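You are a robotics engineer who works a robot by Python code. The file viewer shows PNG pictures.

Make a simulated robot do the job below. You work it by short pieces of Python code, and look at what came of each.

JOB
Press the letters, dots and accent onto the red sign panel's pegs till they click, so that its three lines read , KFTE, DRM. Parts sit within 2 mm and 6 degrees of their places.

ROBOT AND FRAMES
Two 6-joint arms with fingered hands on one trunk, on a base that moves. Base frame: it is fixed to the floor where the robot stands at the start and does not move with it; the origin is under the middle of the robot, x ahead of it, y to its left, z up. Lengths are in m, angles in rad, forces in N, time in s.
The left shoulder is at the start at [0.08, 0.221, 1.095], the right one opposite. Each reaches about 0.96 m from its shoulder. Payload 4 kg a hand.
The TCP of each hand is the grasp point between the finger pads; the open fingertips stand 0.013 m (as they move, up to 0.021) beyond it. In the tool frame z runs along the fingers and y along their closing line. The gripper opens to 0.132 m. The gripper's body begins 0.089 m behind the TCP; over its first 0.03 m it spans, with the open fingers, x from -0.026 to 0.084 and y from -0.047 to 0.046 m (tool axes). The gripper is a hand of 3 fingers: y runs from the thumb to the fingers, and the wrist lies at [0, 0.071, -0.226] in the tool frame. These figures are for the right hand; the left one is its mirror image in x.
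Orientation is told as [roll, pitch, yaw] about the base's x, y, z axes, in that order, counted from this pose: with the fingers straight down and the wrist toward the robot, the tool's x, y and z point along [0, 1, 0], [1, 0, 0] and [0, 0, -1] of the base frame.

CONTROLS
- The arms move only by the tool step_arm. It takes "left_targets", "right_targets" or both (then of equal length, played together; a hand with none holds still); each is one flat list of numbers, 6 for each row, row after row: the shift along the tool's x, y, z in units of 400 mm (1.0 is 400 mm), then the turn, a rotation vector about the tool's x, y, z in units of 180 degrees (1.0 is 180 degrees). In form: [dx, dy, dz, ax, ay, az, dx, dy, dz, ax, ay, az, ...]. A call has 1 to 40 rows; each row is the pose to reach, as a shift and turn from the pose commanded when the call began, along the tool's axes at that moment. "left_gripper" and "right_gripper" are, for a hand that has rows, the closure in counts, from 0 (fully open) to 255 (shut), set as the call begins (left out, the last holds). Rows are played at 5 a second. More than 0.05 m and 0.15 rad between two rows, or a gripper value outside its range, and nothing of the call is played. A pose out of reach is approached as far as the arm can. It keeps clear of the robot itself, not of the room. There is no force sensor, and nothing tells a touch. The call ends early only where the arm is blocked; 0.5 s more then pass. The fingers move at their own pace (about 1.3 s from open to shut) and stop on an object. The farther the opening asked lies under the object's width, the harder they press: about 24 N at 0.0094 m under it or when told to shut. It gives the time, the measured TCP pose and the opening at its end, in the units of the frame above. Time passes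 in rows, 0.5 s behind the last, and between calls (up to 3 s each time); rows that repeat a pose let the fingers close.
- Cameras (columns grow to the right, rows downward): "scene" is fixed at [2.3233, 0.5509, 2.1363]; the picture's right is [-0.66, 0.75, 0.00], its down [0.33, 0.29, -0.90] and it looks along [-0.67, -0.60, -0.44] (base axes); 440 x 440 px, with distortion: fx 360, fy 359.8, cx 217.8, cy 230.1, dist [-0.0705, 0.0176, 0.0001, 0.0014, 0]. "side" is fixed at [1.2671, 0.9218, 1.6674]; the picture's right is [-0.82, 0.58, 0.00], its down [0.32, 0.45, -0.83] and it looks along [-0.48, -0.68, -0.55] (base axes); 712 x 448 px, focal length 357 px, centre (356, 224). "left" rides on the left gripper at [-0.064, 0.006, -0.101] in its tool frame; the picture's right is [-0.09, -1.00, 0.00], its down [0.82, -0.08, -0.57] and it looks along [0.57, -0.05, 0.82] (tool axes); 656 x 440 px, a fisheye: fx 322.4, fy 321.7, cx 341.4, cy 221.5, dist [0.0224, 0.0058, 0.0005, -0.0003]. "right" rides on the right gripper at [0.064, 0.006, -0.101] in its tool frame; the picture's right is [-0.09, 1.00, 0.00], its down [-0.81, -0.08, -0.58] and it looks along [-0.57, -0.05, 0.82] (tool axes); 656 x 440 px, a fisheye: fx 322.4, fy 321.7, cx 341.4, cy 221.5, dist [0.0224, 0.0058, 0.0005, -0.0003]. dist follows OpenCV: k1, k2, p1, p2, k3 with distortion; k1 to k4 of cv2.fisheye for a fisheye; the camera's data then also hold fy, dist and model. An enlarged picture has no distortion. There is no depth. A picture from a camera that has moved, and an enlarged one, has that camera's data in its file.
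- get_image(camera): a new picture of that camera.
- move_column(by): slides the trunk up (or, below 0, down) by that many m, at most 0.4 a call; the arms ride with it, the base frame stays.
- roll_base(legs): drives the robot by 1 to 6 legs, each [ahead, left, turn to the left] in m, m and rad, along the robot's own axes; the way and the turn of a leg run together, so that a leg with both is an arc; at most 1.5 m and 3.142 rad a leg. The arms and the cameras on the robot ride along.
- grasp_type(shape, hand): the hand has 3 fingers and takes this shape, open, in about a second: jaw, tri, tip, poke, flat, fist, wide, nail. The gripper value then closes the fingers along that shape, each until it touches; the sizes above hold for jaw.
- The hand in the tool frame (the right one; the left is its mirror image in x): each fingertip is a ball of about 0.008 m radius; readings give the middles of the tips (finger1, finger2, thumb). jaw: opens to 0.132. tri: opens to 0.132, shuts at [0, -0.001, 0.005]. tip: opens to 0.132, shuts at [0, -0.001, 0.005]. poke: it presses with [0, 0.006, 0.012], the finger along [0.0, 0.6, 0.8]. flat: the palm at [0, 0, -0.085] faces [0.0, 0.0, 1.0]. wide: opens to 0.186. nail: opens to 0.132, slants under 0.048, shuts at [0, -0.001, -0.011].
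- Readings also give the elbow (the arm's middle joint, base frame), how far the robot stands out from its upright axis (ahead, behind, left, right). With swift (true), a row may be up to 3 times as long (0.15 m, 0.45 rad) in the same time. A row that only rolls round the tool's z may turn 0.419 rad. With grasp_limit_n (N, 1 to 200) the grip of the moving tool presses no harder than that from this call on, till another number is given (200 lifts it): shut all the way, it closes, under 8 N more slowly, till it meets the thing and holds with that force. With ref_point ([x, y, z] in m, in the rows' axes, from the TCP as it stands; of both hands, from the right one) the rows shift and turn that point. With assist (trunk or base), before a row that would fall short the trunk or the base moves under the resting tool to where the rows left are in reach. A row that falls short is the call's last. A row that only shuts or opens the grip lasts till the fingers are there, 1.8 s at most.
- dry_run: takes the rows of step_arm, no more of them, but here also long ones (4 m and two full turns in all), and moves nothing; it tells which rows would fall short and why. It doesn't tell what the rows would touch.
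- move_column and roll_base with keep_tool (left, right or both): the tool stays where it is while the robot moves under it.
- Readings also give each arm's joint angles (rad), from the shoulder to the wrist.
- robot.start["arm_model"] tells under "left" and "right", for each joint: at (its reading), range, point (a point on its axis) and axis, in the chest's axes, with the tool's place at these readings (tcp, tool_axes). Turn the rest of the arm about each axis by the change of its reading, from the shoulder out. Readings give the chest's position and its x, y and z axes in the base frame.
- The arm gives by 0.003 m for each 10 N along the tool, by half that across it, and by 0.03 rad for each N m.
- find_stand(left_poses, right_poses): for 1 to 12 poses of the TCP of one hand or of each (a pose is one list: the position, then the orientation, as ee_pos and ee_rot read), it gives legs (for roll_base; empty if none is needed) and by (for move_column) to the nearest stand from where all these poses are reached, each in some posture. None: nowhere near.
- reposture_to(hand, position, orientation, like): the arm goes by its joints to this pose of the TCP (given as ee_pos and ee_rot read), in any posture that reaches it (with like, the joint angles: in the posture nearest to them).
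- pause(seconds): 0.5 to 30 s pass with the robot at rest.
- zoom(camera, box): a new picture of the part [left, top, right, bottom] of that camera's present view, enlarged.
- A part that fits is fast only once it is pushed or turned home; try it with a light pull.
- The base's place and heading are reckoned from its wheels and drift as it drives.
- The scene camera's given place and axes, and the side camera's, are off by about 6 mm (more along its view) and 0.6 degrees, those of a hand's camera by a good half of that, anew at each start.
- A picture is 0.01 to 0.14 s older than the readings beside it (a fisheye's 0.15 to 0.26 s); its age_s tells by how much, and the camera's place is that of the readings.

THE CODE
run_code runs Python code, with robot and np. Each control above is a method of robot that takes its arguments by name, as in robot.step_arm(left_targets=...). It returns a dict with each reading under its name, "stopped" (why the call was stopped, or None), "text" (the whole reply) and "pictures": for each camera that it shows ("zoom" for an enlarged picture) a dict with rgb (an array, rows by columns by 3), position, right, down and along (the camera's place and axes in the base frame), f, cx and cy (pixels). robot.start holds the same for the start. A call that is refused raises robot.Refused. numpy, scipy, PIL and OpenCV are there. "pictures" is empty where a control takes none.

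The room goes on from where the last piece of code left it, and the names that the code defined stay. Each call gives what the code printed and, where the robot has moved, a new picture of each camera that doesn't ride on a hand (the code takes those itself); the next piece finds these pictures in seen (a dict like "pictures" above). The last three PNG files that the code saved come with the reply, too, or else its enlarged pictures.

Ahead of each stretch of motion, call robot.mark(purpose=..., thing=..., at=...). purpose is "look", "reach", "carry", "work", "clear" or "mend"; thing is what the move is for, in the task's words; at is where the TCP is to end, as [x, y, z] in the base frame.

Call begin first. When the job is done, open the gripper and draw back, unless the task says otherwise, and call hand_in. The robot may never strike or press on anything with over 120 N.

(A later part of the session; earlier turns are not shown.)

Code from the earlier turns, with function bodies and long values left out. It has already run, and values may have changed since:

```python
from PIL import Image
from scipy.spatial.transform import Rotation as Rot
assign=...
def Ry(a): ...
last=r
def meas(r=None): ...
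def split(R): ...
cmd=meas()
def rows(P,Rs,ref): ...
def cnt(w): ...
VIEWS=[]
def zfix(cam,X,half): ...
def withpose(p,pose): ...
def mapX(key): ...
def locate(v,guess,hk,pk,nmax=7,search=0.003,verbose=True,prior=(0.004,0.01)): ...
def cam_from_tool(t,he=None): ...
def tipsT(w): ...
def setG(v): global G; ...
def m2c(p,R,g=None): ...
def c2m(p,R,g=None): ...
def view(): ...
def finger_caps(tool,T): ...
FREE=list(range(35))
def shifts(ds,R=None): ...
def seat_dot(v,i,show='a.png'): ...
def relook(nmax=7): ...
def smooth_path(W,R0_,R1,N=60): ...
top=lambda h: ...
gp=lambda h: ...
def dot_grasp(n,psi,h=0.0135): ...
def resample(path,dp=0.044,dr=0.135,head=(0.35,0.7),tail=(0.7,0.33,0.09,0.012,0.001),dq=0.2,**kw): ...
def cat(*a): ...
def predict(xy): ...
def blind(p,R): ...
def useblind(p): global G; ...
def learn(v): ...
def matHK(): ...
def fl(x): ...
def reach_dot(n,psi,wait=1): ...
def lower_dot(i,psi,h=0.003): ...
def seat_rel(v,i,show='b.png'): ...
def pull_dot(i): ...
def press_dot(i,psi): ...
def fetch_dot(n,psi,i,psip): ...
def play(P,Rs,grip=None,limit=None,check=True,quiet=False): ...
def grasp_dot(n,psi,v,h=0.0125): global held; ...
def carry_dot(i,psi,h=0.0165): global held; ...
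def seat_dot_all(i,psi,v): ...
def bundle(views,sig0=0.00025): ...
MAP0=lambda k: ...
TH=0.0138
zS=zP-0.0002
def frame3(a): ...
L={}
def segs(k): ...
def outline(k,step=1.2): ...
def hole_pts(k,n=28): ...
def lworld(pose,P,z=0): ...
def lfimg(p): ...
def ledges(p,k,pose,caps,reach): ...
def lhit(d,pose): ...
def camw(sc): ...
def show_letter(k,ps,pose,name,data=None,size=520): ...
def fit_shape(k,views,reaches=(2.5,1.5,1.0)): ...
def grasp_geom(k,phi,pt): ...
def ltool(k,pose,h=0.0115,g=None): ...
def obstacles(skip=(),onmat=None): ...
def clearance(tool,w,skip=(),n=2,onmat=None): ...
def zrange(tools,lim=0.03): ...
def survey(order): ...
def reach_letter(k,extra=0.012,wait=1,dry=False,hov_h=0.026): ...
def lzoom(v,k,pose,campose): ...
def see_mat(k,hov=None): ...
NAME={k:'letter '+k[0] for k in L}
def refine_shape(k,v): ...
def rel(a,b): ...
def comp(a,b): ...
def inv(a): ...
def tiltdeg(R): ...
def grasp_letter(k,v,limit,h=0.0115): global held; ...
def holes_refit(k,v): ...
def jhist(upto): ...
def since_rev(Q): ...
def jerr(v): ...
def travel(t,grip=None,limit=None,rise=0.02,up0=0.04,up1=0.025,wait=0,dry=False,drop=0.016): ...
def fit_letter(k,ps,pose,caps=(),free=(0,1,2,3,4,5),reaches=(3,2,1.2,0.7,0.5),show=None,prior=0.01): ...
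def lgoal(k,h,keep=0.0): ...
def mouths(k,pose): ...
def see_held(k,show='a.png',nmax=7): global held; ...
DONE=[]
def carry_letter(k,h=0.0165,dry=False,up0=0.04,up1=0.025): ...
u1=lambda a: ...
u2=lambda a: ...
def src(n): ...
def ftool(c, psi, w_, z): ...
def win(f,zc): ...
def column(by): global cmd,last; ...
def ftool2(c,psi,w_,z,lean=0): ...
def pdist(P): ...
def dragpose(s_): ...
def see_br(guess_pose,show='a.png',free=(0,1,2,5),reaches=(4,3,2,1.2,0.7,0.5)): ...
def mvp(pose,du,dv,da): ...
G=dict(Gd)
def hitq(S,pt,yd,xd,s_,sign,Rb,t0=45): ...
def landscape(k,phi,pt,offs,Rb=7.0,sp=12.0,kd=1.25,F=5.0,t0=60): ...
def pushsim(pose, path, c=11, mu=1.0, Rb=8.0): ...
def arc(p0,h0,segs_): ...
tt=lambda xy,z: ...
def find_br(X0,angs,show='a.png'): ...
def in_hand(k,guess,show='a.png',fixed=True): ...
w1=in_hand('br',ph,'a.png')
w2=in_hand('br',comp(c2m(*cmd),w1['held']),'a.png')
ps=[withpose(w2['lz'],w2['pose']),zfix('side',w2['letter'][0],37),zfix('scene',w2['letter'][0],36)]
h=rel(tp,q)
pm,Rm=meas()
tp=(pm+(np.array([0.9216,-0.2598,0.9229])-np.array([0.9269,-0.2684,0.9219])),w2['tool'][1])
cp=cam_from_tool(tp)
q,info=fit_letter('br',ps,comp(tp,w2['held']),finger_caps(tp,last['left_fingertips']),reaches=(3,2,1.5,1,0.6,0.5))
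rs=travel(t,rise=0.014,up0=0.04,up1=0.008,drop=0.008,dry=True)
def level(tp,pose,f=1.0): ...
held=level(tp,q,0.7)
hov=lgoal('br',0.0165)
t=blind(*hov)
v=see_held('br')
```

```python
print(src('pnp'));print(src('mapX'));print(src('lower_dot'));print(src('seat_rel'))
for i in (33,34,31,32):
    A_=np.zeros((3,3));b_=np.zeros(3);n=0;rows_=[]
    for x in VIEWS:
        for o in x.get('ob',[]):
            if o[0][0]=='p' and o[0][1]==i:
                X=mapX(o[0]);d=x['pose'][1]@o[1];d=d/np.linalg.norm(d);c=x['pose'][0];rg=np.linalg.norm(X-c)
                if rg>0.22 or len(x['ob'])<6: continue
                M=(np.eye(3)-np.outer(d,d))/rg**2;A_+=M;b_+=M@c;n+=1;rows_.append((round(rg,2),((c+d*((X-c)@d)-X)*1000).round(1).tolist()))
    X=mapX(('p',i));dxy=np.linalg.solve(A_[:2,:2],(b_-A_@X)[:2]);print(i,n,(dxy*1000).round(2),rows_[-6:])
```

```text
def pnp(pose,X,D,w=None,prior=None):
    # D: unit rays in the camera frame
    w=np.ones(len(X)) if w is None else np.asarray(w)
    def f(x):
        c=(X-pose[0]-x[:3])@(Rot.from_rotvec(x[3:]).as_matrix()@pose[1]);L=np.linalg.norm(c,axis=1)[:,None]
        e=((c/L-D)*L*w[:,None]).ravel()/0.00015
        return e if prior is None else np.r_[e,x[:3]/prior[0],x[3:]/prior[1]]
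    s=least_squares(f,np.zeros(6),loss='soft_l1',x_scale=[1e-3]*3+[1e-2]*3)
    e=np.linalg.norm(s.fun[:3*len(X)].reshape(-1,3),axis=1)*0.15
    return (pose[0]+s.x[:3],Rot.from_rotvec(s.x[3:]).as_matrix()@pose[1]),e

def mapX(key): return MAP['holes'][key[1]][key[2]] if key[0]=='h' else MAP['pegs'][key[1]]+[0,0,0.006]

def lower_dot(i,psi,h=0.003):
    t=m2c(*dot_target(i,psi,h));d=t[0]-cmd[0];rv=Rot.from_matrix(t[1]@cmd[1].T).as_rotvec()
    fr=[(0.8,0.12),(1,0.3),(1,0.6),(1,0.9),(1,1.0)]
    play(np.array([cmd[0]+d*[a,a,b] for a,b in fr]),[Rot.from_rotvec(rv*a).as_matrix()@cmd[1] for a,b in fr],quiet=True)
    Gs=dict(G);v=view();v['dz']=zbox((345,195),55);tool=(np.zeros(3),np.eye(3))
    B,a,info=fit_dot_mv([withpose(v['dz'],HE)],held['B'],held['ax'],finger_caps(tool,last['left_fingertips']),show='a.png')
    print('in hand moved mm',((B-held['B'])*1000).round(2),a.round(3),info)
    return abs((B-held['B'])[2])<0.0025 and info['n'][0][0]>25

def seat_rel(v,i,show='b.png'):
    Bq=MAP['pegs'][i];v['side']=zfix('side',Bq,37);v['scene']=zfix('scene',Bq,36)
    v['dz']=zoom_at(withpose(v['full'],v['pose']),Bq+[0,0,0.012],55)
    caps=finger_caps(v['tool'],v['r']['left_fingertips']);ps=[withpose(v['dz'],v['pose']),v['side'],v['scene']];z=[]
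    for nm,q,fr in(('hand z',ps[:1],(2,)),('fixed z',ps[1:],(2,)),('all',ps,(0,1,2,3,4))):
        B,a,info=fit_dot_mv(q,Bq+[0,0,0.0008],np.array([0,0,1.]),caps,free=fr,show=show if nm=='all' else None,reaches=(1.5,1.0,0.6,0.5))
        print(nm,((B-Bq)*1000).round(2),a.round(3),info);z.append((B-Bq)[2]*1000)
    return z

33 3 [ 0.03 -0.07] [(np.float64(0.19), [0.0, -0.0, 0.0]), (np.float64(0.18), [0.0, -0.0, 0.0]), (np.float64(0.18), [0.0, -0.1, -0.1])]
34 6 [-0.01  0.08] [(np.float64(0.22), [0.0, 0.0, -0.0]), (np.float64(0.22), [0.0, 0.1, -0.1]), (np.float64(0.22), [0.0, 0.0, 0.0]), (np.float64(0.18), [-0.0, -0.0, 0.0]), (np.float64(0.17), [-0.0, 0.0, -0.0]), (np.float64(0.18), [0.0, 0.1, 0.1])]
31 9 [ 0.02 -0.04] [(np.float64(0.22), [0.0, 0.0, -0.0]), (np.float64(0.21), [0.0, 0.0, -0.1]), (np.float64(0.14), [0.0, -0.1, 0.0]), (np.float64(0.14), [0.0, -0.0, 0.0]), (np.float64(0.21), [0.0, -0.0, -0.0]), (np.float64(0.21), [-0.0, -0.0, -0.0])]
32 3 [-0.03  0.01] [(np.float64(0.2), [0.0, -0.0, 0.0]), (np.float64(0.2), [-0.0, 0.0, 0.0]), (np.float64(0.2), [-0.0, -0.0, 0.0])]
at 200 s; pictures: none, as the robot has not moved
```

```python
def lower_letter(k,h=0.003,show='a.png'):
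    global held
    t=m2c(*lgoal(k,h));d=t[0]-cmd[0];rv=Rot.from_matrix(t[1]@cmd[1].T).as_rotvec()
    big=np.linalg.norm(d[:2])>0.0025 or np.linalg.norm(rv)>0.03
    fr=([(0.5,0.03)] if big else [])+[(0.85,0.1),(1,0.25),(1,0.5),(1,0.8),(1,0.97),(1,1.0)]
    play(np.array([cmd[0]+d*[a,a,b] for a,b in fr]),[Rot.from_rotvec(rv*a).as_matrix()@cmd[1] for a,b in fr],quiet=True)
    h0=held;v=see_held(k,show,nmax=5);return v
v=lower_letter('br',0.0032)
```

```text
tool in map [ 0.9359 -0.0751  0.9236] yaw 159.38 lean [-0.19 -0.08] cmd-map mm [ 6.  -8.5 -5.1] [ 0.06 -0.12  0.  ]
hand: mouths-pegs [[0.22, 0.35, 5.81], [0.32, 0.04, 5.73]] tilt [ 0.4 -0.3] {'n': [(72, 56)], 'res': [0.04], 'grow': [-0.04, -0.03]}
all:  mouths-pegs [[-0.03, -0.49, 4.74], [0.11, -0.8, 4.77]] tilt [-0.1 -0. ] {'n': [(68, 56), (59, 56), (38, 38)], 'res': [0.04, 0.17, 0.24], 'grow': [0.03, -0.04, -0.16, -0.1, -0.12, 0.06]}
refs 8 slid in hand [ 0.51 -0.04  0.71] static offset [ 6.1 -8.8 -3.2] tips [[-0.0123, 0.0125, 0.0048], [0.0123, 0.0116, 0.0052], [-0.0002, -0.0121, 0.0042]]
at 202 s; pictures: scene, side, a.png
```

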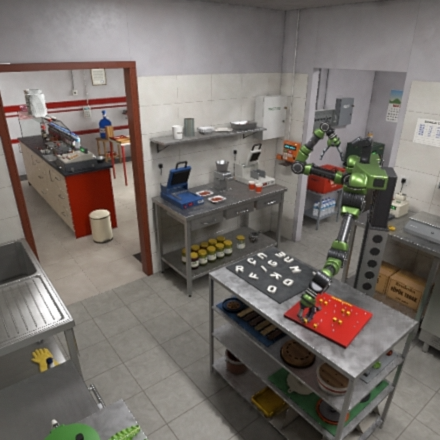

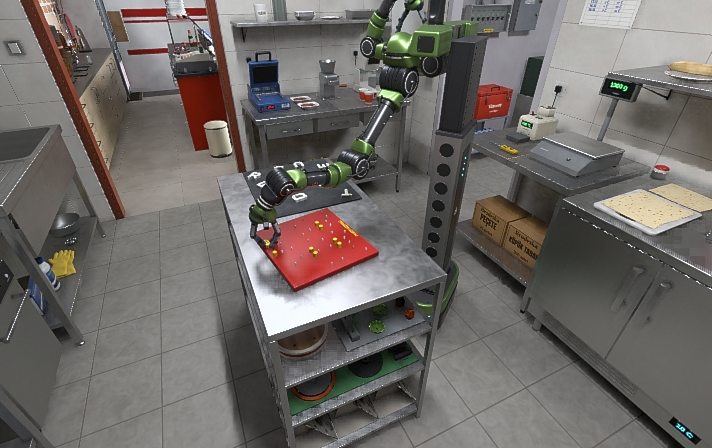

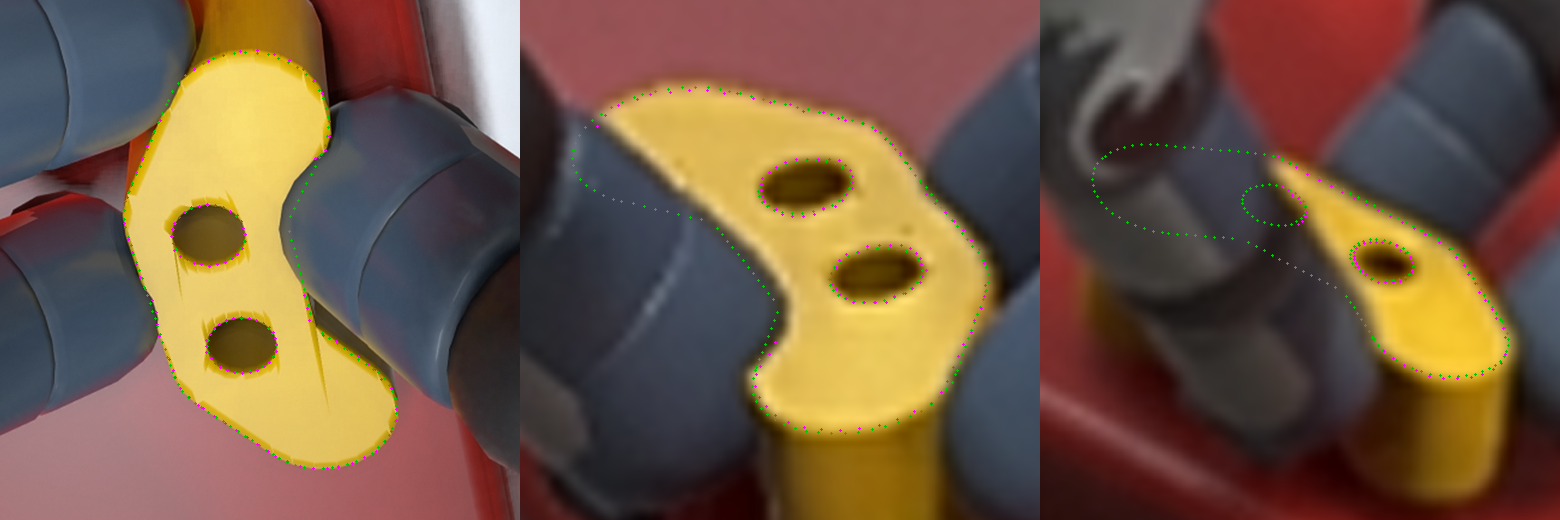

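```python
def gz():
    g=dict(G);g['pc']=np.r_[G['pc'][:2],G['pm'][2]+predict(G['pm'][:2])[2]];return g
def hop(a,b,zc,step=0.021):
    """rows between two poses, crossing at height zc (added to each end's own clear height)"""
    D=np.linalg.norm((b[0]-a[0])[:2]);an=Rot.from_matrix(b[1]@a[1].T).as_rotvec();n=int(max(2,np.ceil(D/step+0.9),np.ceil(np.linalg.norm(an)/0.07)))
    s=(np.arange(n)+1)/(n+1);h=0.5-0.5*np.cos(np.pi*s);h=h*0.75+s*0.25
    return [(a[0]+(b[0]-a[0])*x+[0,0,zc*(0.6+0.4*np.sin(np.pi*y))],Rot.from_rotvec(an*x).as_matrix()@a[1]) for x,y in zip(h,s)]
def press_rows(k,pts,wo,lean=0,over=0.0095,hp=0.0105,wait=2,shift=0.0,ret=True,h_now=0.005):
    g=gz();goal=L[k]['goal'];gt=ltool(k,goal,hp);gt=(gt[0]+gt[1]@[0,shift,0],gt[1]);Rl=gt[1]@Rot.from_rotvec([-np.radians(lean),0,0]).as_matrix();th=np.array([0,-wo/2-0.010,0.0038])
    top=lambda q,h:m2c(lworld(goal,np.array([q],float),0.009+h)[0]-Rl@th,Rl,g)
    up=lambda t,h:(t[0]+[0,0,h],t[1]);gp_=m2c(*gt,g);zclear=gp_[0][2]-hp+TH+0.009   # nails level with the seated top
    c=cmd;out=[up(c,0.0002*(i+1)) for i in range(wait-1)]+[up(c,0.001)]
    a=(np.r_[c[0][:2],zclear+h_now*0.5],c[1]);out.append(a)
    for j,q in enumerate(pts):
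        b=top(q,0.003);out+=hop(a,b,0.006 if j else 0.004+h_now*0.6)+[up(b,0.001),top(q,-0.003),top(q,-over+0.0012),top(q,-over),top(q,-over+0.0006),top(q,-0.0015)];a=top(q,0.002)
    if ret:
        b=(np.r_[gp_[0][:2],zclear+0.002],gp_[1]);out+=hop(a,b,0.005)+[b,up(gp_,0.006),up(gp_,0.001),gp_]
    return np.array([o[0] for o in out]),[o[1] for o in out]
def tips_along(rs,wo):
    g=gz();return np.array([c2m(p,R,g)[0]+tipsT(wo)@c2m(p,R,g)[1].T for p,R in zip(*rs)])
rs=press_rows('br',[(-6.5,-2.8),(6.5,-2.9)],0.022,lean=5)
T=tips_along(rs,0.022)
for p_,t_ in zip(rs[0],T): print(p_,'thumb in part',((t_[2]-L['br']['goal'][0])@L['br']['goal'][1]*1000).round(1),'finger z',((t_[:2,2]-zS)*1000).round(1))
print(robot.dry_run(left_targets=rows(*rs,cmd))['text'][:200])
```

```text
[ 0.9418 -0.0836  0.9187] thumb in part [ 0.2 17.4 -0.2] finger z [12.7 12.9]
[ 0.9418 -0.0836  0.9195] thumb in part [ 0.2 17.4  0.6] finger z [13.5 13.7]
[ 0.9418 -0.0836  0.931 ] thumb in part [ 0.2 17.4 12.1] finger z [24.9 25.2]
[ 0.9362 -0.0819  0.938 ] thumb in part [-1.7 11.7 18.6] finger z [32.5 32.7]
[ 0.9265 -0.0791  0.9388] thumb in part [-4.9  2.  18.6] finger z [34.  34.2]
[ 0.9208 -0.0774  0.9336] thumb in part [-6.8 -3.8 12.9] finger z [29.3 29.5]
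[ 0.9208 -0.0774  0.9266] thumb in part [-6.8 -3.8  5.9] finger z [22.3 22.5]
[ 0.9208 -0.0774  0.9213] thumb in part [-6.8 -3.8  0.6] finger z [17.  17.2]
[ 0.9208 -0.0774  0.9201] thumb in part [-6.8 -3.8 -0.6] finger z [15.8 16. ]
[ 0.9208 -0.0774  0.9207] thumb in part [-6.8 -3.8 -0. ] finger z [16.4 16.6]
[ 0.9208 -0.0774  0.9281] thumb in part [-6.8 -3.8  7.4] finger z [23.8 24. ]
[ 0.9208 -0.0809  0.9376] thumb in part [-3.3 -3.8 16.8] finger z [33.2 33.4]
[ 0.9206 -0.0869  0.938 ] thumb in part [ 2.7 -3.8 17.3] finger z [33.7 33.9]
[ 0.9206 -0.0904  0.9336] thumb in part [ 6.2 -3.9 12.9] finger z [29.3 29.5]
[ 0.9206 -0.0904  0.9266] thumb in part [ 6.2 -3.9  5.9] finger z [22.3 22.5]
[ 0.9206 -0.0904  0.9213] thumb in part [ 6.2 -3.9  0.6] finger z [17.  17.2]
[ 0.9206 -0.0904  0.9201] thumb in part [ 6.2 -3.9 -0.6] finger z [15.8 16. ]
[ 0.9206 -0.0904  0.9207] thumb in part [ 6.2 -3.9 -0. ] finger z [16.4 16.6]
[ 0.9206 -0.0904  0.9281] thumb in part [ 6.2 -3.9  7.4] finger z [23.8 24. ]
[ 0.9263 -0.0886  0.936 ] thumb in part [ 4.3  1.9 15.8] finger z [31.3 31.5]
[ 0.9359 -0.0855  0.9355] thumb in part [ 1.1 11.7 16.1] finger z [30.  30.2]
[ 0.9416 -0.0836  0.9305] thumb in part [-0.7 17.5 11.5] finger z [24.5 24.7]
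[ 0.9416 -0.0836  0.9222] thumb in part [-0.7 17.5  3.2] finger z [16.2 16.4]
[ 0.9416 -0.0836  0.9172] thumb in part [-0.7 17.5 -1.8] finger z [11.2 11.4]
[ 0.9416 -0.0836  0.9162] thumb in part [-0.7 17.5 -2.8] finger z [10.2 10.4]
every row is in reach
left fingertips at the last pose, as now bent (base frame): [[0.932, -0.068, 0.913], [0.925, -0.091, 0.913], [0.951, -0.087, 0.914]]
at 202 s; pictures: scene, side
```

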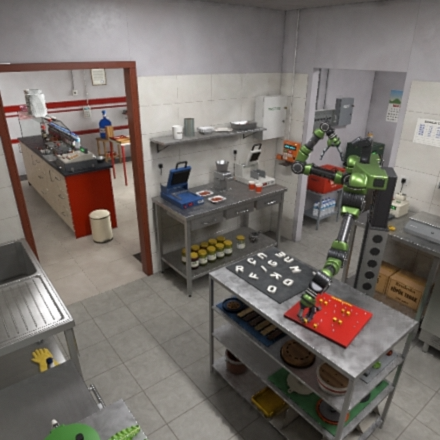

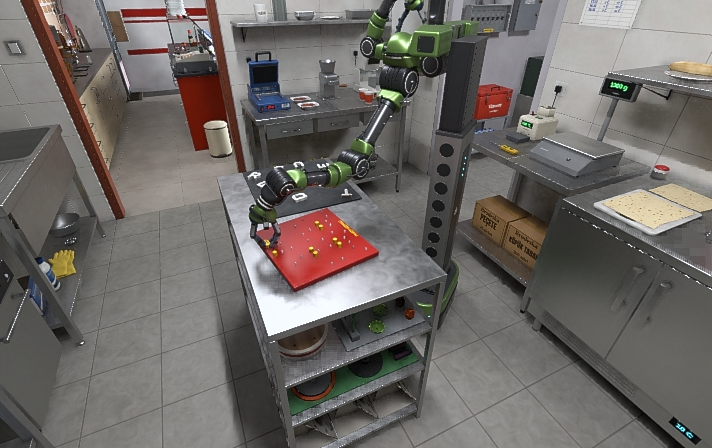

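```python
def seat(k,show='a.png',nmax=6,v=None):
    g=L[k]['goal']
    if v is None:
        v=view();guess=cam_from_tool(c2m(*cmd));v['lz']=lzoom(v,k,g,guess)
        locate(v,guess,[(a,b) for a in DONE if a!=k for b in(0,1)],FREE,nmax=nmax,search=0.004,verbose=False);setG(v)
        v['side']=zfix('side',g[0],37);v['scene']=zfix('scene',g[0],36)
    caps=finger_caps(v['tool'],v['r']['left_fingertips']);ps=[withpose(v['lz'],v['pose']),v['side'],v['scene']];out=[]
    for nm,q,fr in(('hand z ',ps[:1],(2,3,4)),('fixed z',ps[1:],(2,)),('all    ',ps,(0,1,2,3,4,5))):
        pose,info=fit_letter(k,q,(g[0]+[0,0,0.0005],g[1]),caps,free=fr,show=show if len(fr)==6 else None,reaches=(2,1.5,1,0.6,0.5))
        m=mouths(k,pose);print(nm,m.round(2).tolist(),'tilt',tiltdeg(pose[1]),info['n'],info['res']);out.append(m[:,2])
    v['letter']=pose;v['zs']=np.array(out);print('refs',len(v['ob']),'tips',v['r']['left_fingertips']);return v
def pull_letter(k,wait=1):
    robot.mark(purpose='work',thing=NAME[k],at=fl(cmd[0]+[0,0,0.004]))
    play(*shifts([(0,0,0)]*wait+[(0,0,1.5),(0,0,3.5),(0,0,4.3),(0,0,4.5)]),grip=255,limit=3)
    return seat(k)
robot.mark(purpose='work',thing=NAME['br'],at=fl(rs[0][8]+[0,0,0.0095]))
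play(*rs,grip=cnt(0.022))
v=pull_letter('br',wait=2)
```

```text
rows 25 stopped None t 208.1 pos [ 0.9397 -0.0828  0.9172] err mm [-1.9  0.8  1. ] rot err [ 0.02 -0.02  0.06] w 0.0225 chest 1.3682
rows 6 stopped None t 210.2 pos [ 0.9394 -0.0833  0.9231] err mm [-2.2  0.3  2.4] rot err [0.04 0.03 0.06] w 0.0077 chest 1.3682
tool in map [ 0.935  -0.0753  0.9239] yaw 162.16 lean [ 0.12 -0.05] cmd-map mm [ 6.6 -8.3 -3.2] [-0.06 -0.07  0.04]
hand z  [[0.04, 0.3, 6.27], [0.26, -0.02, 6.12]] tilt [ 0.7 -0.6] [(68, 56)] [0.23]
fixed z [[-0.04, 0.16, -0.68], [0.04, -0.16, -0.68]] tilt [0. 0.] [(21, 15), (13, 5)] [0.44, 0.32]
all     [[0.47, -1.47, -1.8], [-0.14, -1.73, -1.14]] tilt [-4.2 -9.2] [(14, 6), (11, 28), (9, 3)] [0.18, 0.23, 0.18]
refs 11 tips [[-0.0115, 0.0104, 0.0065], [0.0114, 0.0111, 0.0046], [0.0005, -0.0132, 0.0042]]
at 210 s; pictures: scene, side, a.png
```

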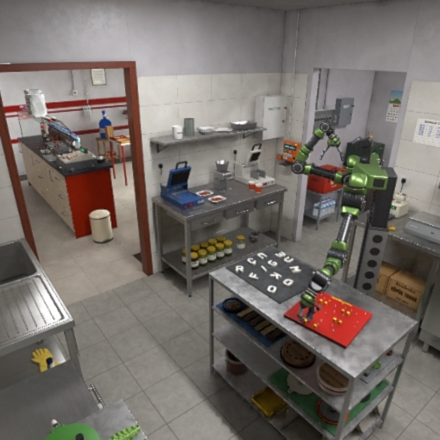

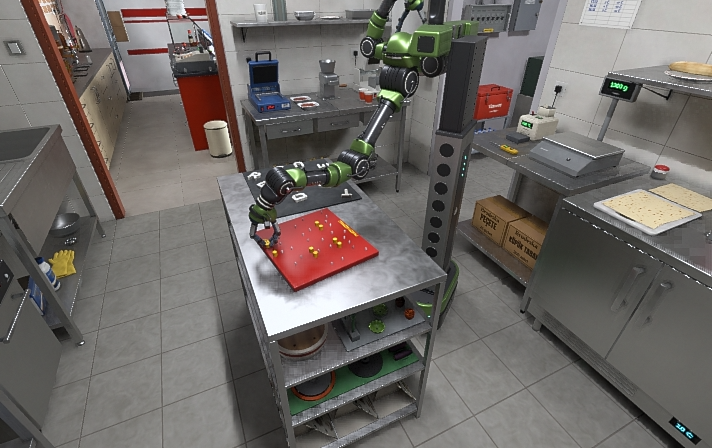

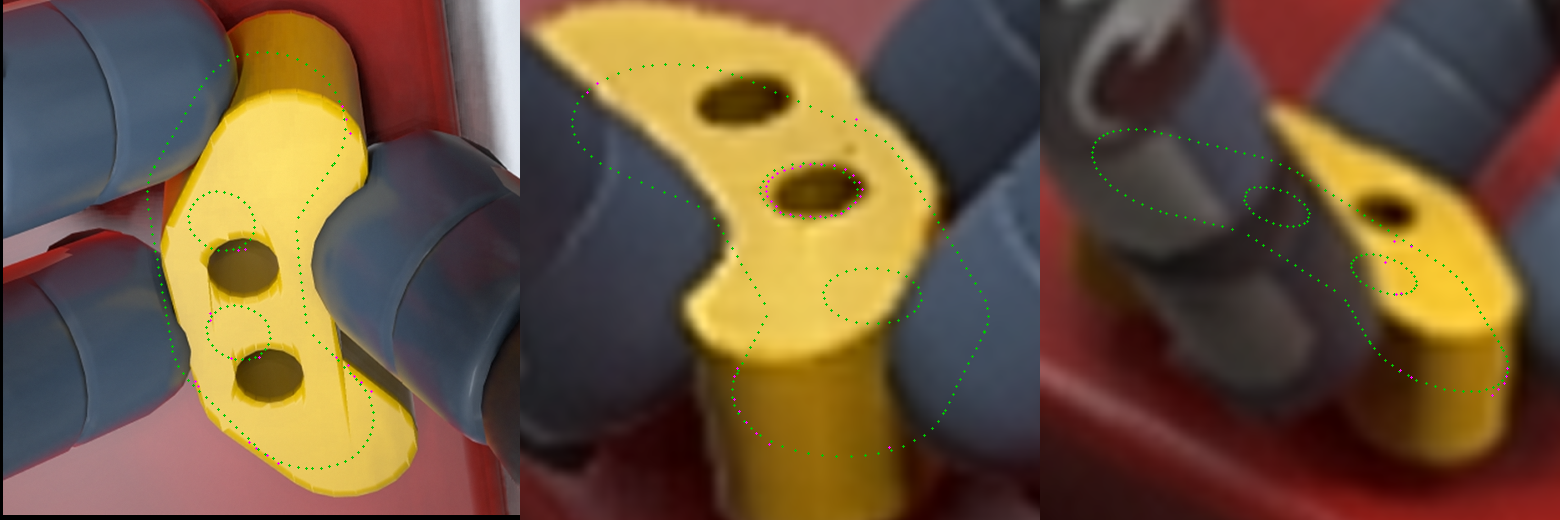

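```python
g=L['br']['goal'];caps=finger_caps(v['tool'],last['left_fingertips']);ps=[withpose(v['lz'],v['pose']),v['side'],v['scene']]
q,info=fit_letter('br',ps,(g[0]+[0,0,0.0062],g[1]),caps,reaches=(1.5,1,0.6,0.5));print(mouths('br',q).round(2),info);held=rel(v['tool'],q)
print(((np.array(last['left_fingertips'])-held[0])@held[1]*1000).round(1).tolist())
robot.mark(purpose='mend',thing=NAME['br'],at=fl(cmd[0]-[0,0,0.004]))
play(*shifts([(0,0,3),(0,0,7.5),(0,0,9.5),(0,0,9.5),(0,0,7.5),(0,0,4),(0,0,0),(0,0,-3.2),(0,0,-4.2),(0,0,-4.3)]))
v=see_held('br',nmax=5)
```

```text
[[0.05 0.52 6.54]
 [0.22 0.21 6.29]] {'n': [(69, 56), (65, 56), (42, 41)], 'res': [0.04, 0.27, 0.3], 'grow': [-0.05, -0.01, -0.18, -0.06, -0.22, 0.07]}
[[-20.3, -8.9, -7.8], [1.3, -16.5, -5.6], [-1.8, 10.0, -4.8]]
rows 10 stopped None t 212.3 pos [ 0.9395 -0.0821  0.9169] err mm [-2.1  1.5  0.5] rot err [ 0.02 -0.02  0.06] w 0.0084 chest 1.3682
tool in map [ 0.9354 -0.0745  0.9207] yaw 162.15 lean [ 0.1  -0.03] cmd-map mm [ 6.2 -9.2 -4.3] [-0.04 -0.09  0.05]
hand: mouths-pegs [[0.1, 0.56, 3.23], [0.19, 0.25, 3.45]] tilt [-1.1  1.4] {'n': [(68, 56)], 'res': [0.03], 'grow': [-0.02, -0.03]}
all:  mouths-pegs [[-0.03, -0.01, 2.51], [0.07, -0.32, 2.8]] tilt [-1.5  1.6] {'n': [(68, 56), (62, 56), (39, 40)], 'res': [0.04, 0.16, 0.26], 'grow': [0.03, -0.04, -0.21, -0.07, -0.2, 0.07]}
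refs 10 slid in hand [0.8  0.12 0.65] static offset [ 6.1 -8.8 -3.2] tips [[-0.0115, 0.0104, 0.0065], [0.0114, 0.0111, 0.0046], [0.0005, -0.0132, 0.0042]]
at 212 s; pictures: scene, side, a.png
```

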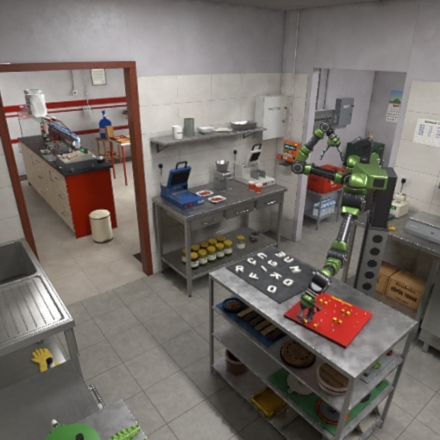

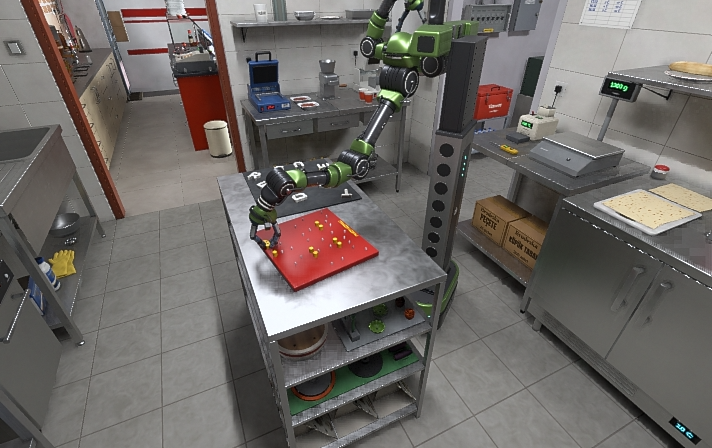

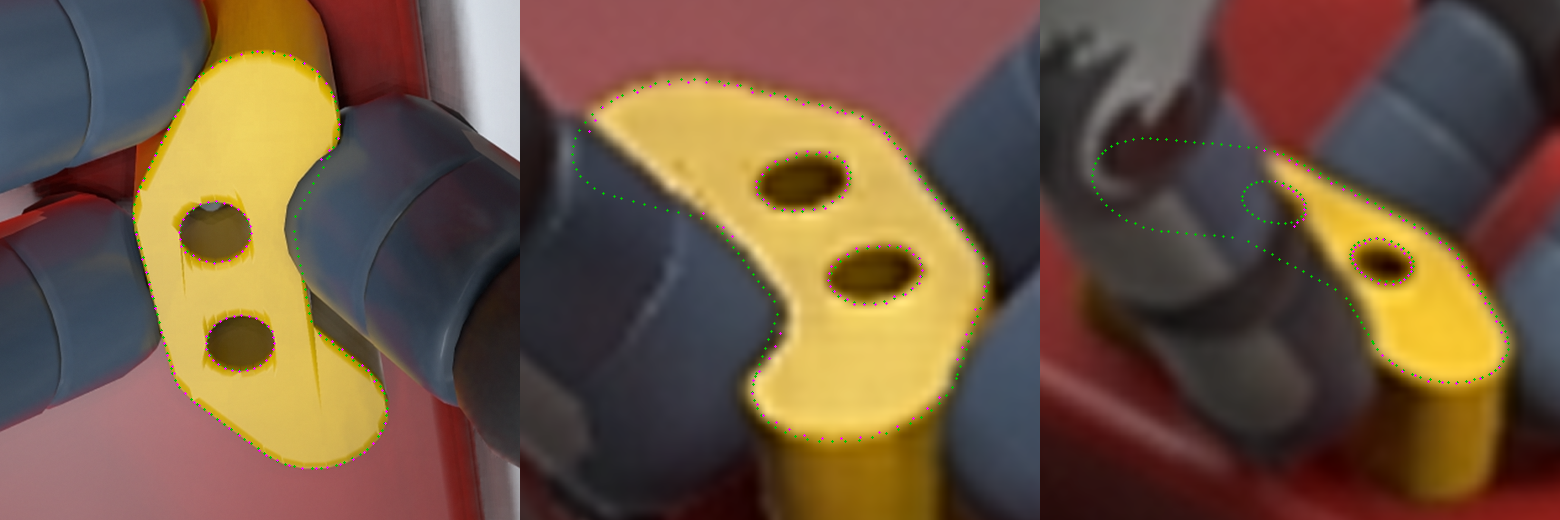

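```python
rs=press_rows('br',[(0,-2.9)],0.022,lean=2,over=0.016,ret=False,h_now=0.002)
P_=list(rs[0][:-5]);R_=list(rs[1][:-5]);e=rs[0][-3];Rr=rs[1][-1]
for dz in(0.0145,0.008,0.003,0.0005,0):P_.append(e+[0,0,dz]);R_.append(Rr)
print(np.array(P_))
G0=gz()
robot.mark(purpose='work',thing=NAME['br'],at=fl(e+[0,0,0.016]))
play(np.array(P_),R_,grip=cnt(0.022),limit=200)
pm,Rm=meas();G=dict(pm=np.array([0.9354,-0.0745,0.9207])+(pm-np.array([0.9395,-0.0821,0.9169])),pc=cmd[0],dR=cmd[1]@Rm.T)
v=seat('br')
print('thumb in part',((v['tool'][0]+v['tool'][1]@np.array(last['left_fingertips'][2])-g[0])@g[1]*1000).round(1))
```

```text
[[ 0.9416 -0.0836  0.9166]
 [ 0.9416 -0.0836  0.9174]
 [ 0.9416 -0.0836  0.9295]
 [ 0.9359 -0.0839  0.935 ]
 [ 0.9263 -0.0843  0.9359]
 [ 0.9206 -0.0845  0.9325]
 [ 0.9206 -0.0845  0.927 ]
 [ 0.9206 -0.0845  0.9205]
 [ 0.9206 -0.0845  0.9155]
 [ 0.9206 -0.0845  0.913 ]
 [ 0.9206 -0.0845  0.9125]]
rows 11 stopped None t 215.9 pos [ 0.9196 -0.0841  0.9296] err mm [-1.   0.4 17.1] rot err [-0.23 -1.32  0.01] w 0.0215 chest 1.3694
tool in map [ 0.9166 -0.0756  0.9305] yaw 162.16 lean [0.35 0.45] cmd-map mm [  4.   -8.9 -18. ] [0.22 1.37 0.1 ]
hand z  [[0.54, -0.05, 0.49], [0.62, -0.36, 0.65]] tilt [-0.8 -2.4] [(33, 13)] [0.05]
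fixed z [[-0.04, 0.16, 1.0], [0.04, -0.16, 1.0]] tilt [0. 0.] [(51, 18), (59, 26)] [0.21, 0.17]
all     [[0.03, 0.0, 0.72], [0.11, -0.31, 0.81]] tilt [-0.5 -0.5] [(31, 12), (51, 19), (61, 26)] [0.13, 0.31, 0.12]
refs 10 tips [[-0.012, 0.0195, 0.0059], [0.0119, 0.0186, 0.005], [0.0003, -0.0167, 0.0031]]
thumb in part [-0.7 -4.8  9. ]
at 216 s; pictures: scene, side, a.png
```

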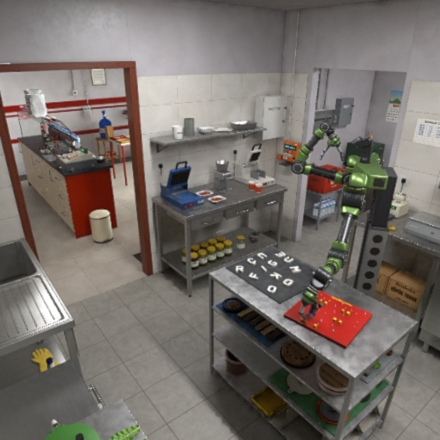

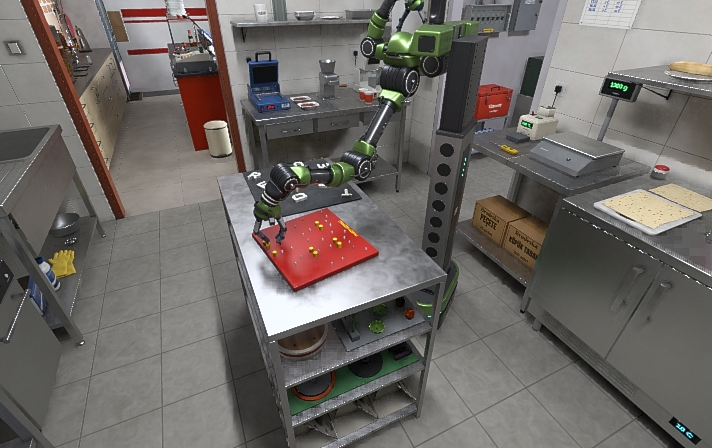

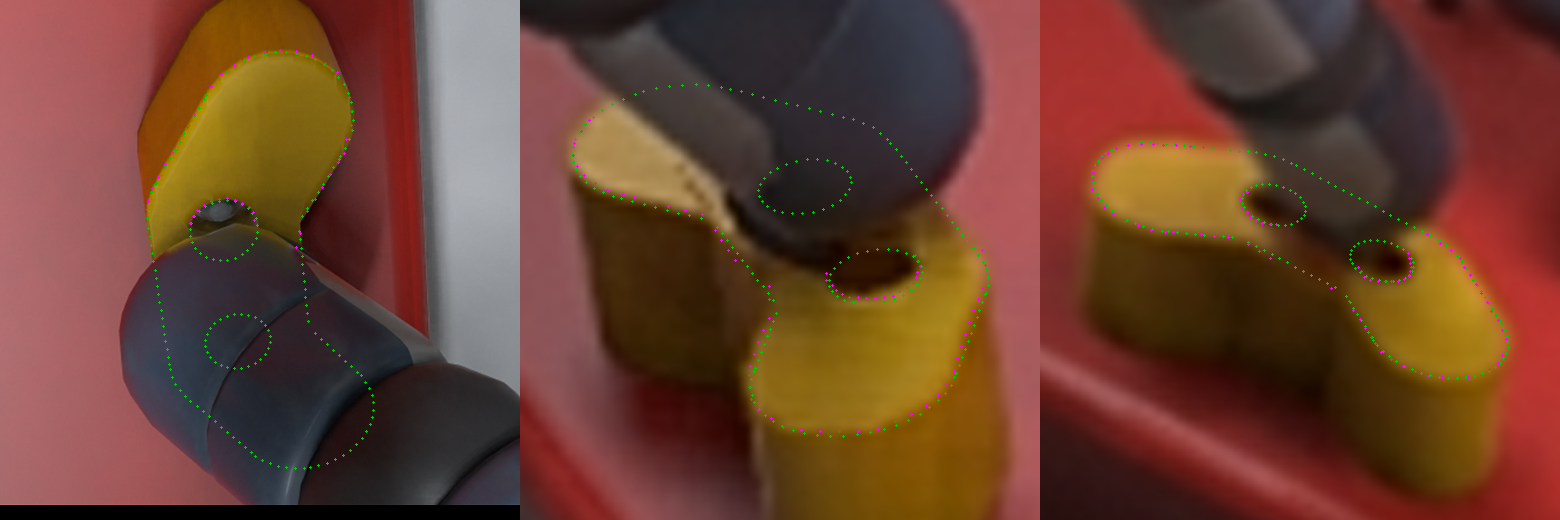

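```python
va=v
play(*shifts([(0,0,-2.5),(0,0,-4.6),(0,0,-5),(0,0,-5)]))
pm2,Rm=meas();G=dict(pm=va['tool'][0]+(pm2-pm),pc=cmd[0],dR=cmd[1]@Rm.T)
v=seat('br')
print('thumb in part',((v['tool'][0]+v['tool'][1]@np.array(last['left_fingertips'][2])-g[0])@g[1]*1000).round(1))
Image.fromarray(np.vstack([np.hstack([x['side']['rgb'][:440],x['scene']['rgb']]) for x in(va,v)])).save('b.png')
```

```text
rows 4 stopped None t 217.3 pos [ 0.9193 -0.0841  0.9297] err mm [-1.3  0.4 22.2] rot err [-0.11 -1.72  0.12] w 0.0213 chest 1.3702
tool in map [ 0.9165 -0.0757  0.9309] yaw 162.20 lean [0.37 0.08] cmd-map mm [  4.1  -8.8 -23.4] [0.2  1.73 0.06]
hand z  [[0.44, -0.3, 0.78], [0.52, -0.61, 1.13]] tilt [-1.9 -2. ] [(32, 13)] [0.05]
fixed z [[-0.04, 0.16, 1.0], [0.04, -0.16, 1.0]] tilt [0. 0.] [(50, 19), (61, 29)] [0.22, 0.18]
all     [[0.02, -0.07, 0.77], [0.14, -0.38, 0.87]] tilt [-0.5 -0.3] [(31, 12), (51, 20), (61, 29)] [0.13, 0.29, 0.11]
refs 10 tips [[-0.012, 0.0195, 0.0059], [0.0119, 0.0186, 0.005], [0.0003, -0.0167, 0.0031]]
thumb in part [-0.6 -4.8  9.5]
at 217 s; pictures: scene, side, a.png, b.png
```

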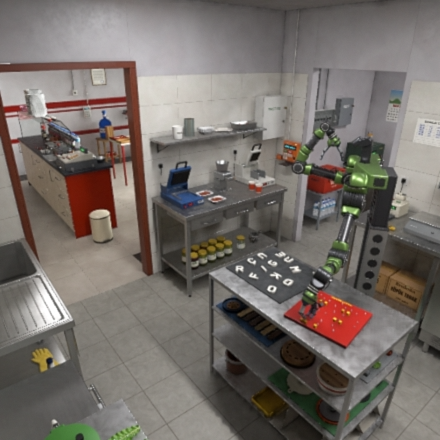

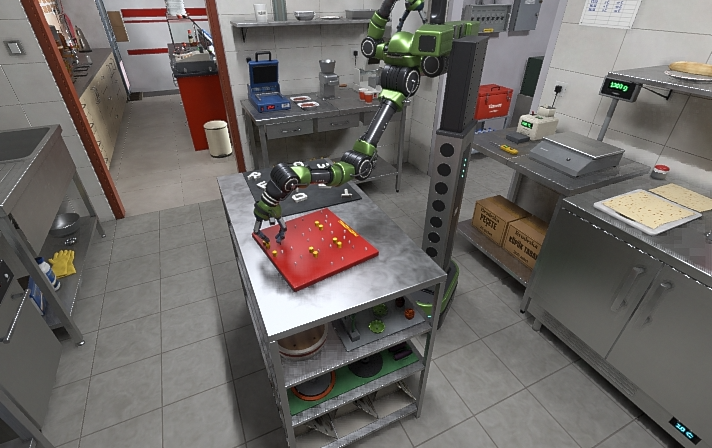

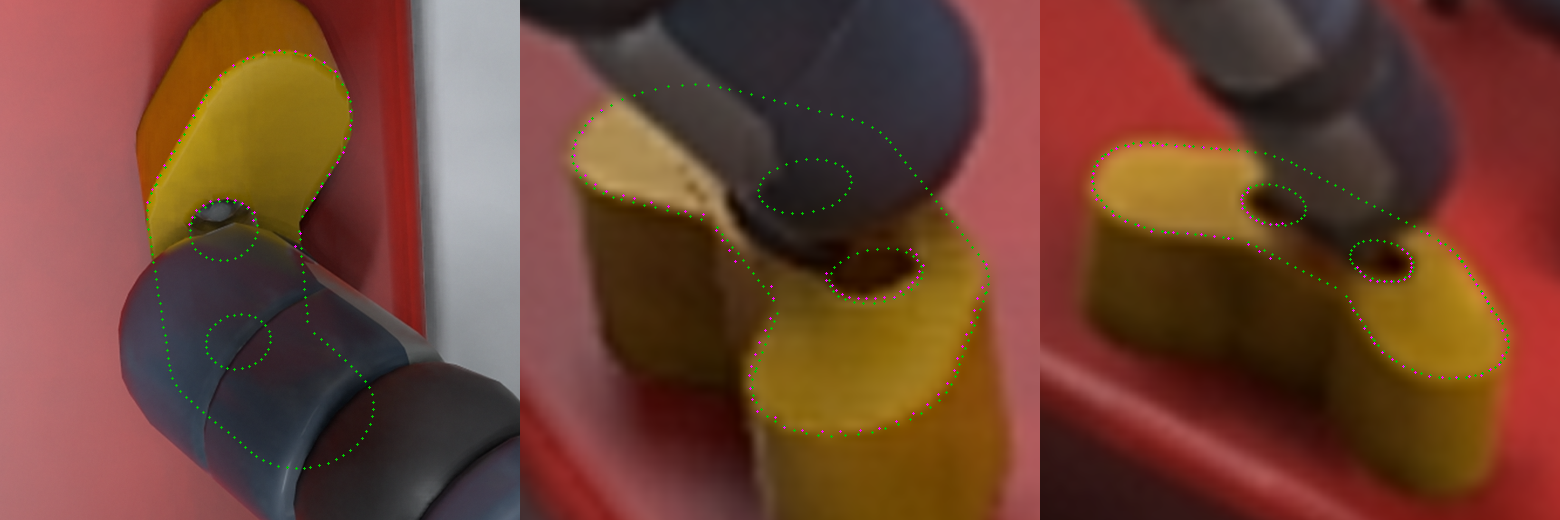

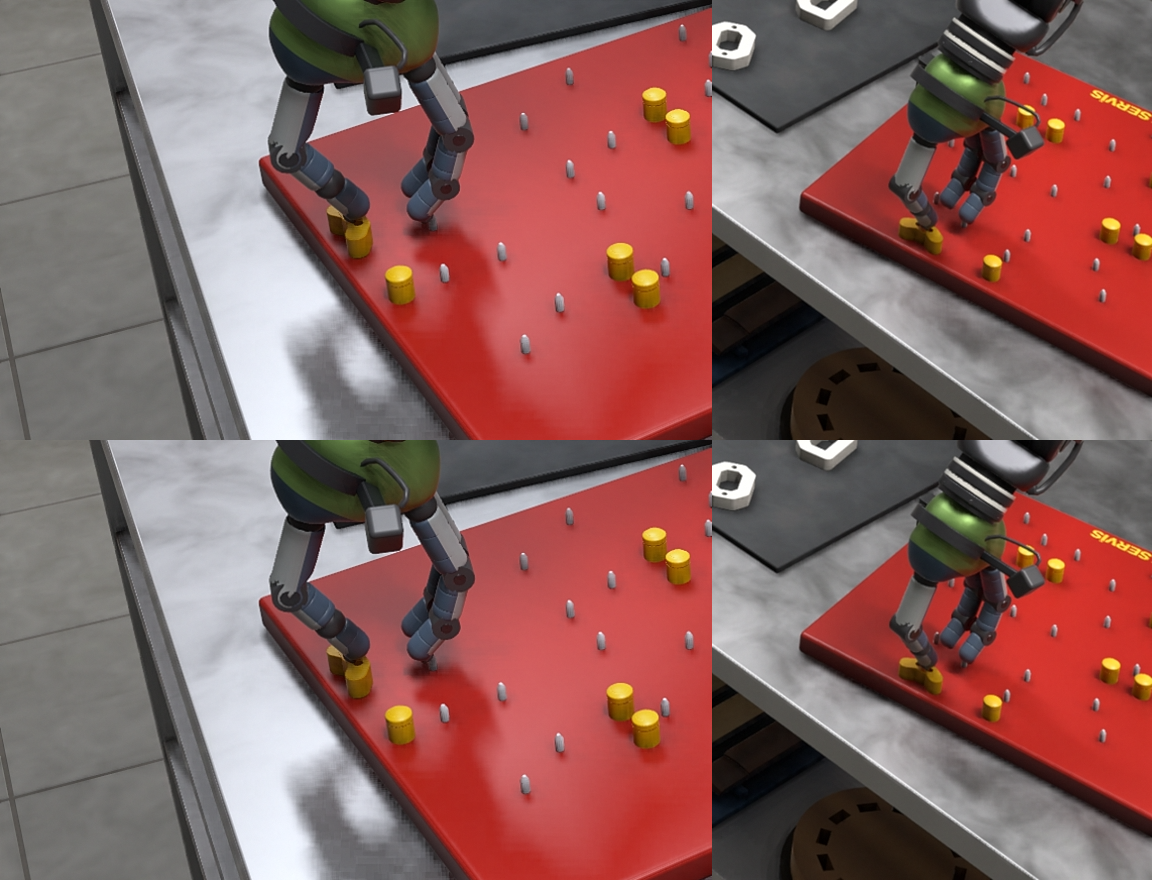

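```python
G=dict(G0)
def return_rows(k,hp=0.0105,shift=0.0,rise=0.021):
    g_=gz();gt=ltool(k,L[k]['goal'],hp);gt=(gt[0]+gt[1]@[0,shift,0],gt[1]);gp_=m2c(*gt,g_);zclear=gp_[0][2]-hp+TH+0.009;up=lambda t,h:(t[0]+[0,0,h],t[1])
    a=up(cmd,rise+0.002);b=(np.r_[gp_[0][:2],zclear+0.002],gp_[1])
    out=[up(cmd,rise*0.35),up(cmd,rise*0.9)]+hop(a,b,0.005)+[b,up(gp_,0.006),up(gp_,0.001),gp_]
    return np.array([o[0] for o in out]),[o[1] for o in out]
rs=return_rows('br');print(rs[0])
play(*rs)
v1=seat('br','b.png')
v=pull_letter('br',wait=2)
```

```text
[[ 0.9206 -0.0845  0.9149]
 [ 0.9206 -0.0845  0.9264]
 [ 0.9263 -0.0845  0.9352]
 [ 0.9361 -0.0844  0.9352]
 [ 0.9418 -0.0843  0.9305]
 [ 0.9418 -0.0843  0.9222]
 [ 0.9418 -0.0843  0.9172]
 [ 0.9418 -0.0843  0.9162]]
rows 8 stopped None t 219.2 pos [ 0.9395 -0.0836  0.9194] err mm [-2.3  0.7  3.2] rot err [-0.08 -0.11  0.01] w 0.0206 chest 1.3682
tool in map [ 0.9356 -0.0756  0.9209] yaw 162.21 lean [0.06 0.  ] cmd-map mm [ 6.2 -8.7 -4.7] [-0.1  -0.09  0.04]
hand z  [[0.02, 0.23, 0.54], [0.1, -0.09, 0.48]] tilt [ 0.3 -0.3] [(73, 56)] [0.04]
fixed z [[-0.04, 0.16, 1.24], [0.04, -0.16, 1.24]] tilt [0. 0.] [(83, 56), (57, 56)] [0.17, 0.28]
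all     [[0.32, 1.0, 1.57], [0.33, 0.7, 1.4]] tilt [ 0.9 -0.6] [(73, 56), (83, 56), (59, 56)] [0.04, 0.2, 0.33]
refs 12 tips [[-0.012, 0.0195, 0.0059], [0.0119, 0.0186, 0.005], [-0.0011, -0.021, 0.0058]]
rows 6 stopped None t 221.6 pos [ 0.9401 -0.0841  0.9235] err mm [-1.7  0.2  2.8] rot err [-0.05 -0.    0.01] w 0.0037 chest 1.3682
tool in map [ 0.9353 -0.0758  0.9247] yaw 162.19 lean [-0.04 -0.1 ] cmd-map mm [ 6.5 -8.6 -4. ] [-0.    0.01  0.07]
hand z  [[-0.7, -0.06, 5.38], [-0.63, -0.37, 5.57]] tilt [-0.9  2.8] [(62, 56)] [0.17]
fixed z [[-0.04, 0.16, 1.1], [0.04, -0.16, 1.1]] tilt [0. 0.] [(17, 0), (14, 3)] [0.43, 0.21]
all     [[-0.61, -1.15, 3.62], [-0.6, -1.46, 3.89]] tilt [-1.4  0.7] [(51, 56), (38, 55), (32, 27)] [0.05, 0.21, 0.23]
refs 12 tips [[-0.0119, 0.011, 0.0064], [0.0121, 0.0116, 0.0049], [-0.0003, -0.0126, 0.0054]]
at 222 s; pictures: scene, side, b.png, a.png
```

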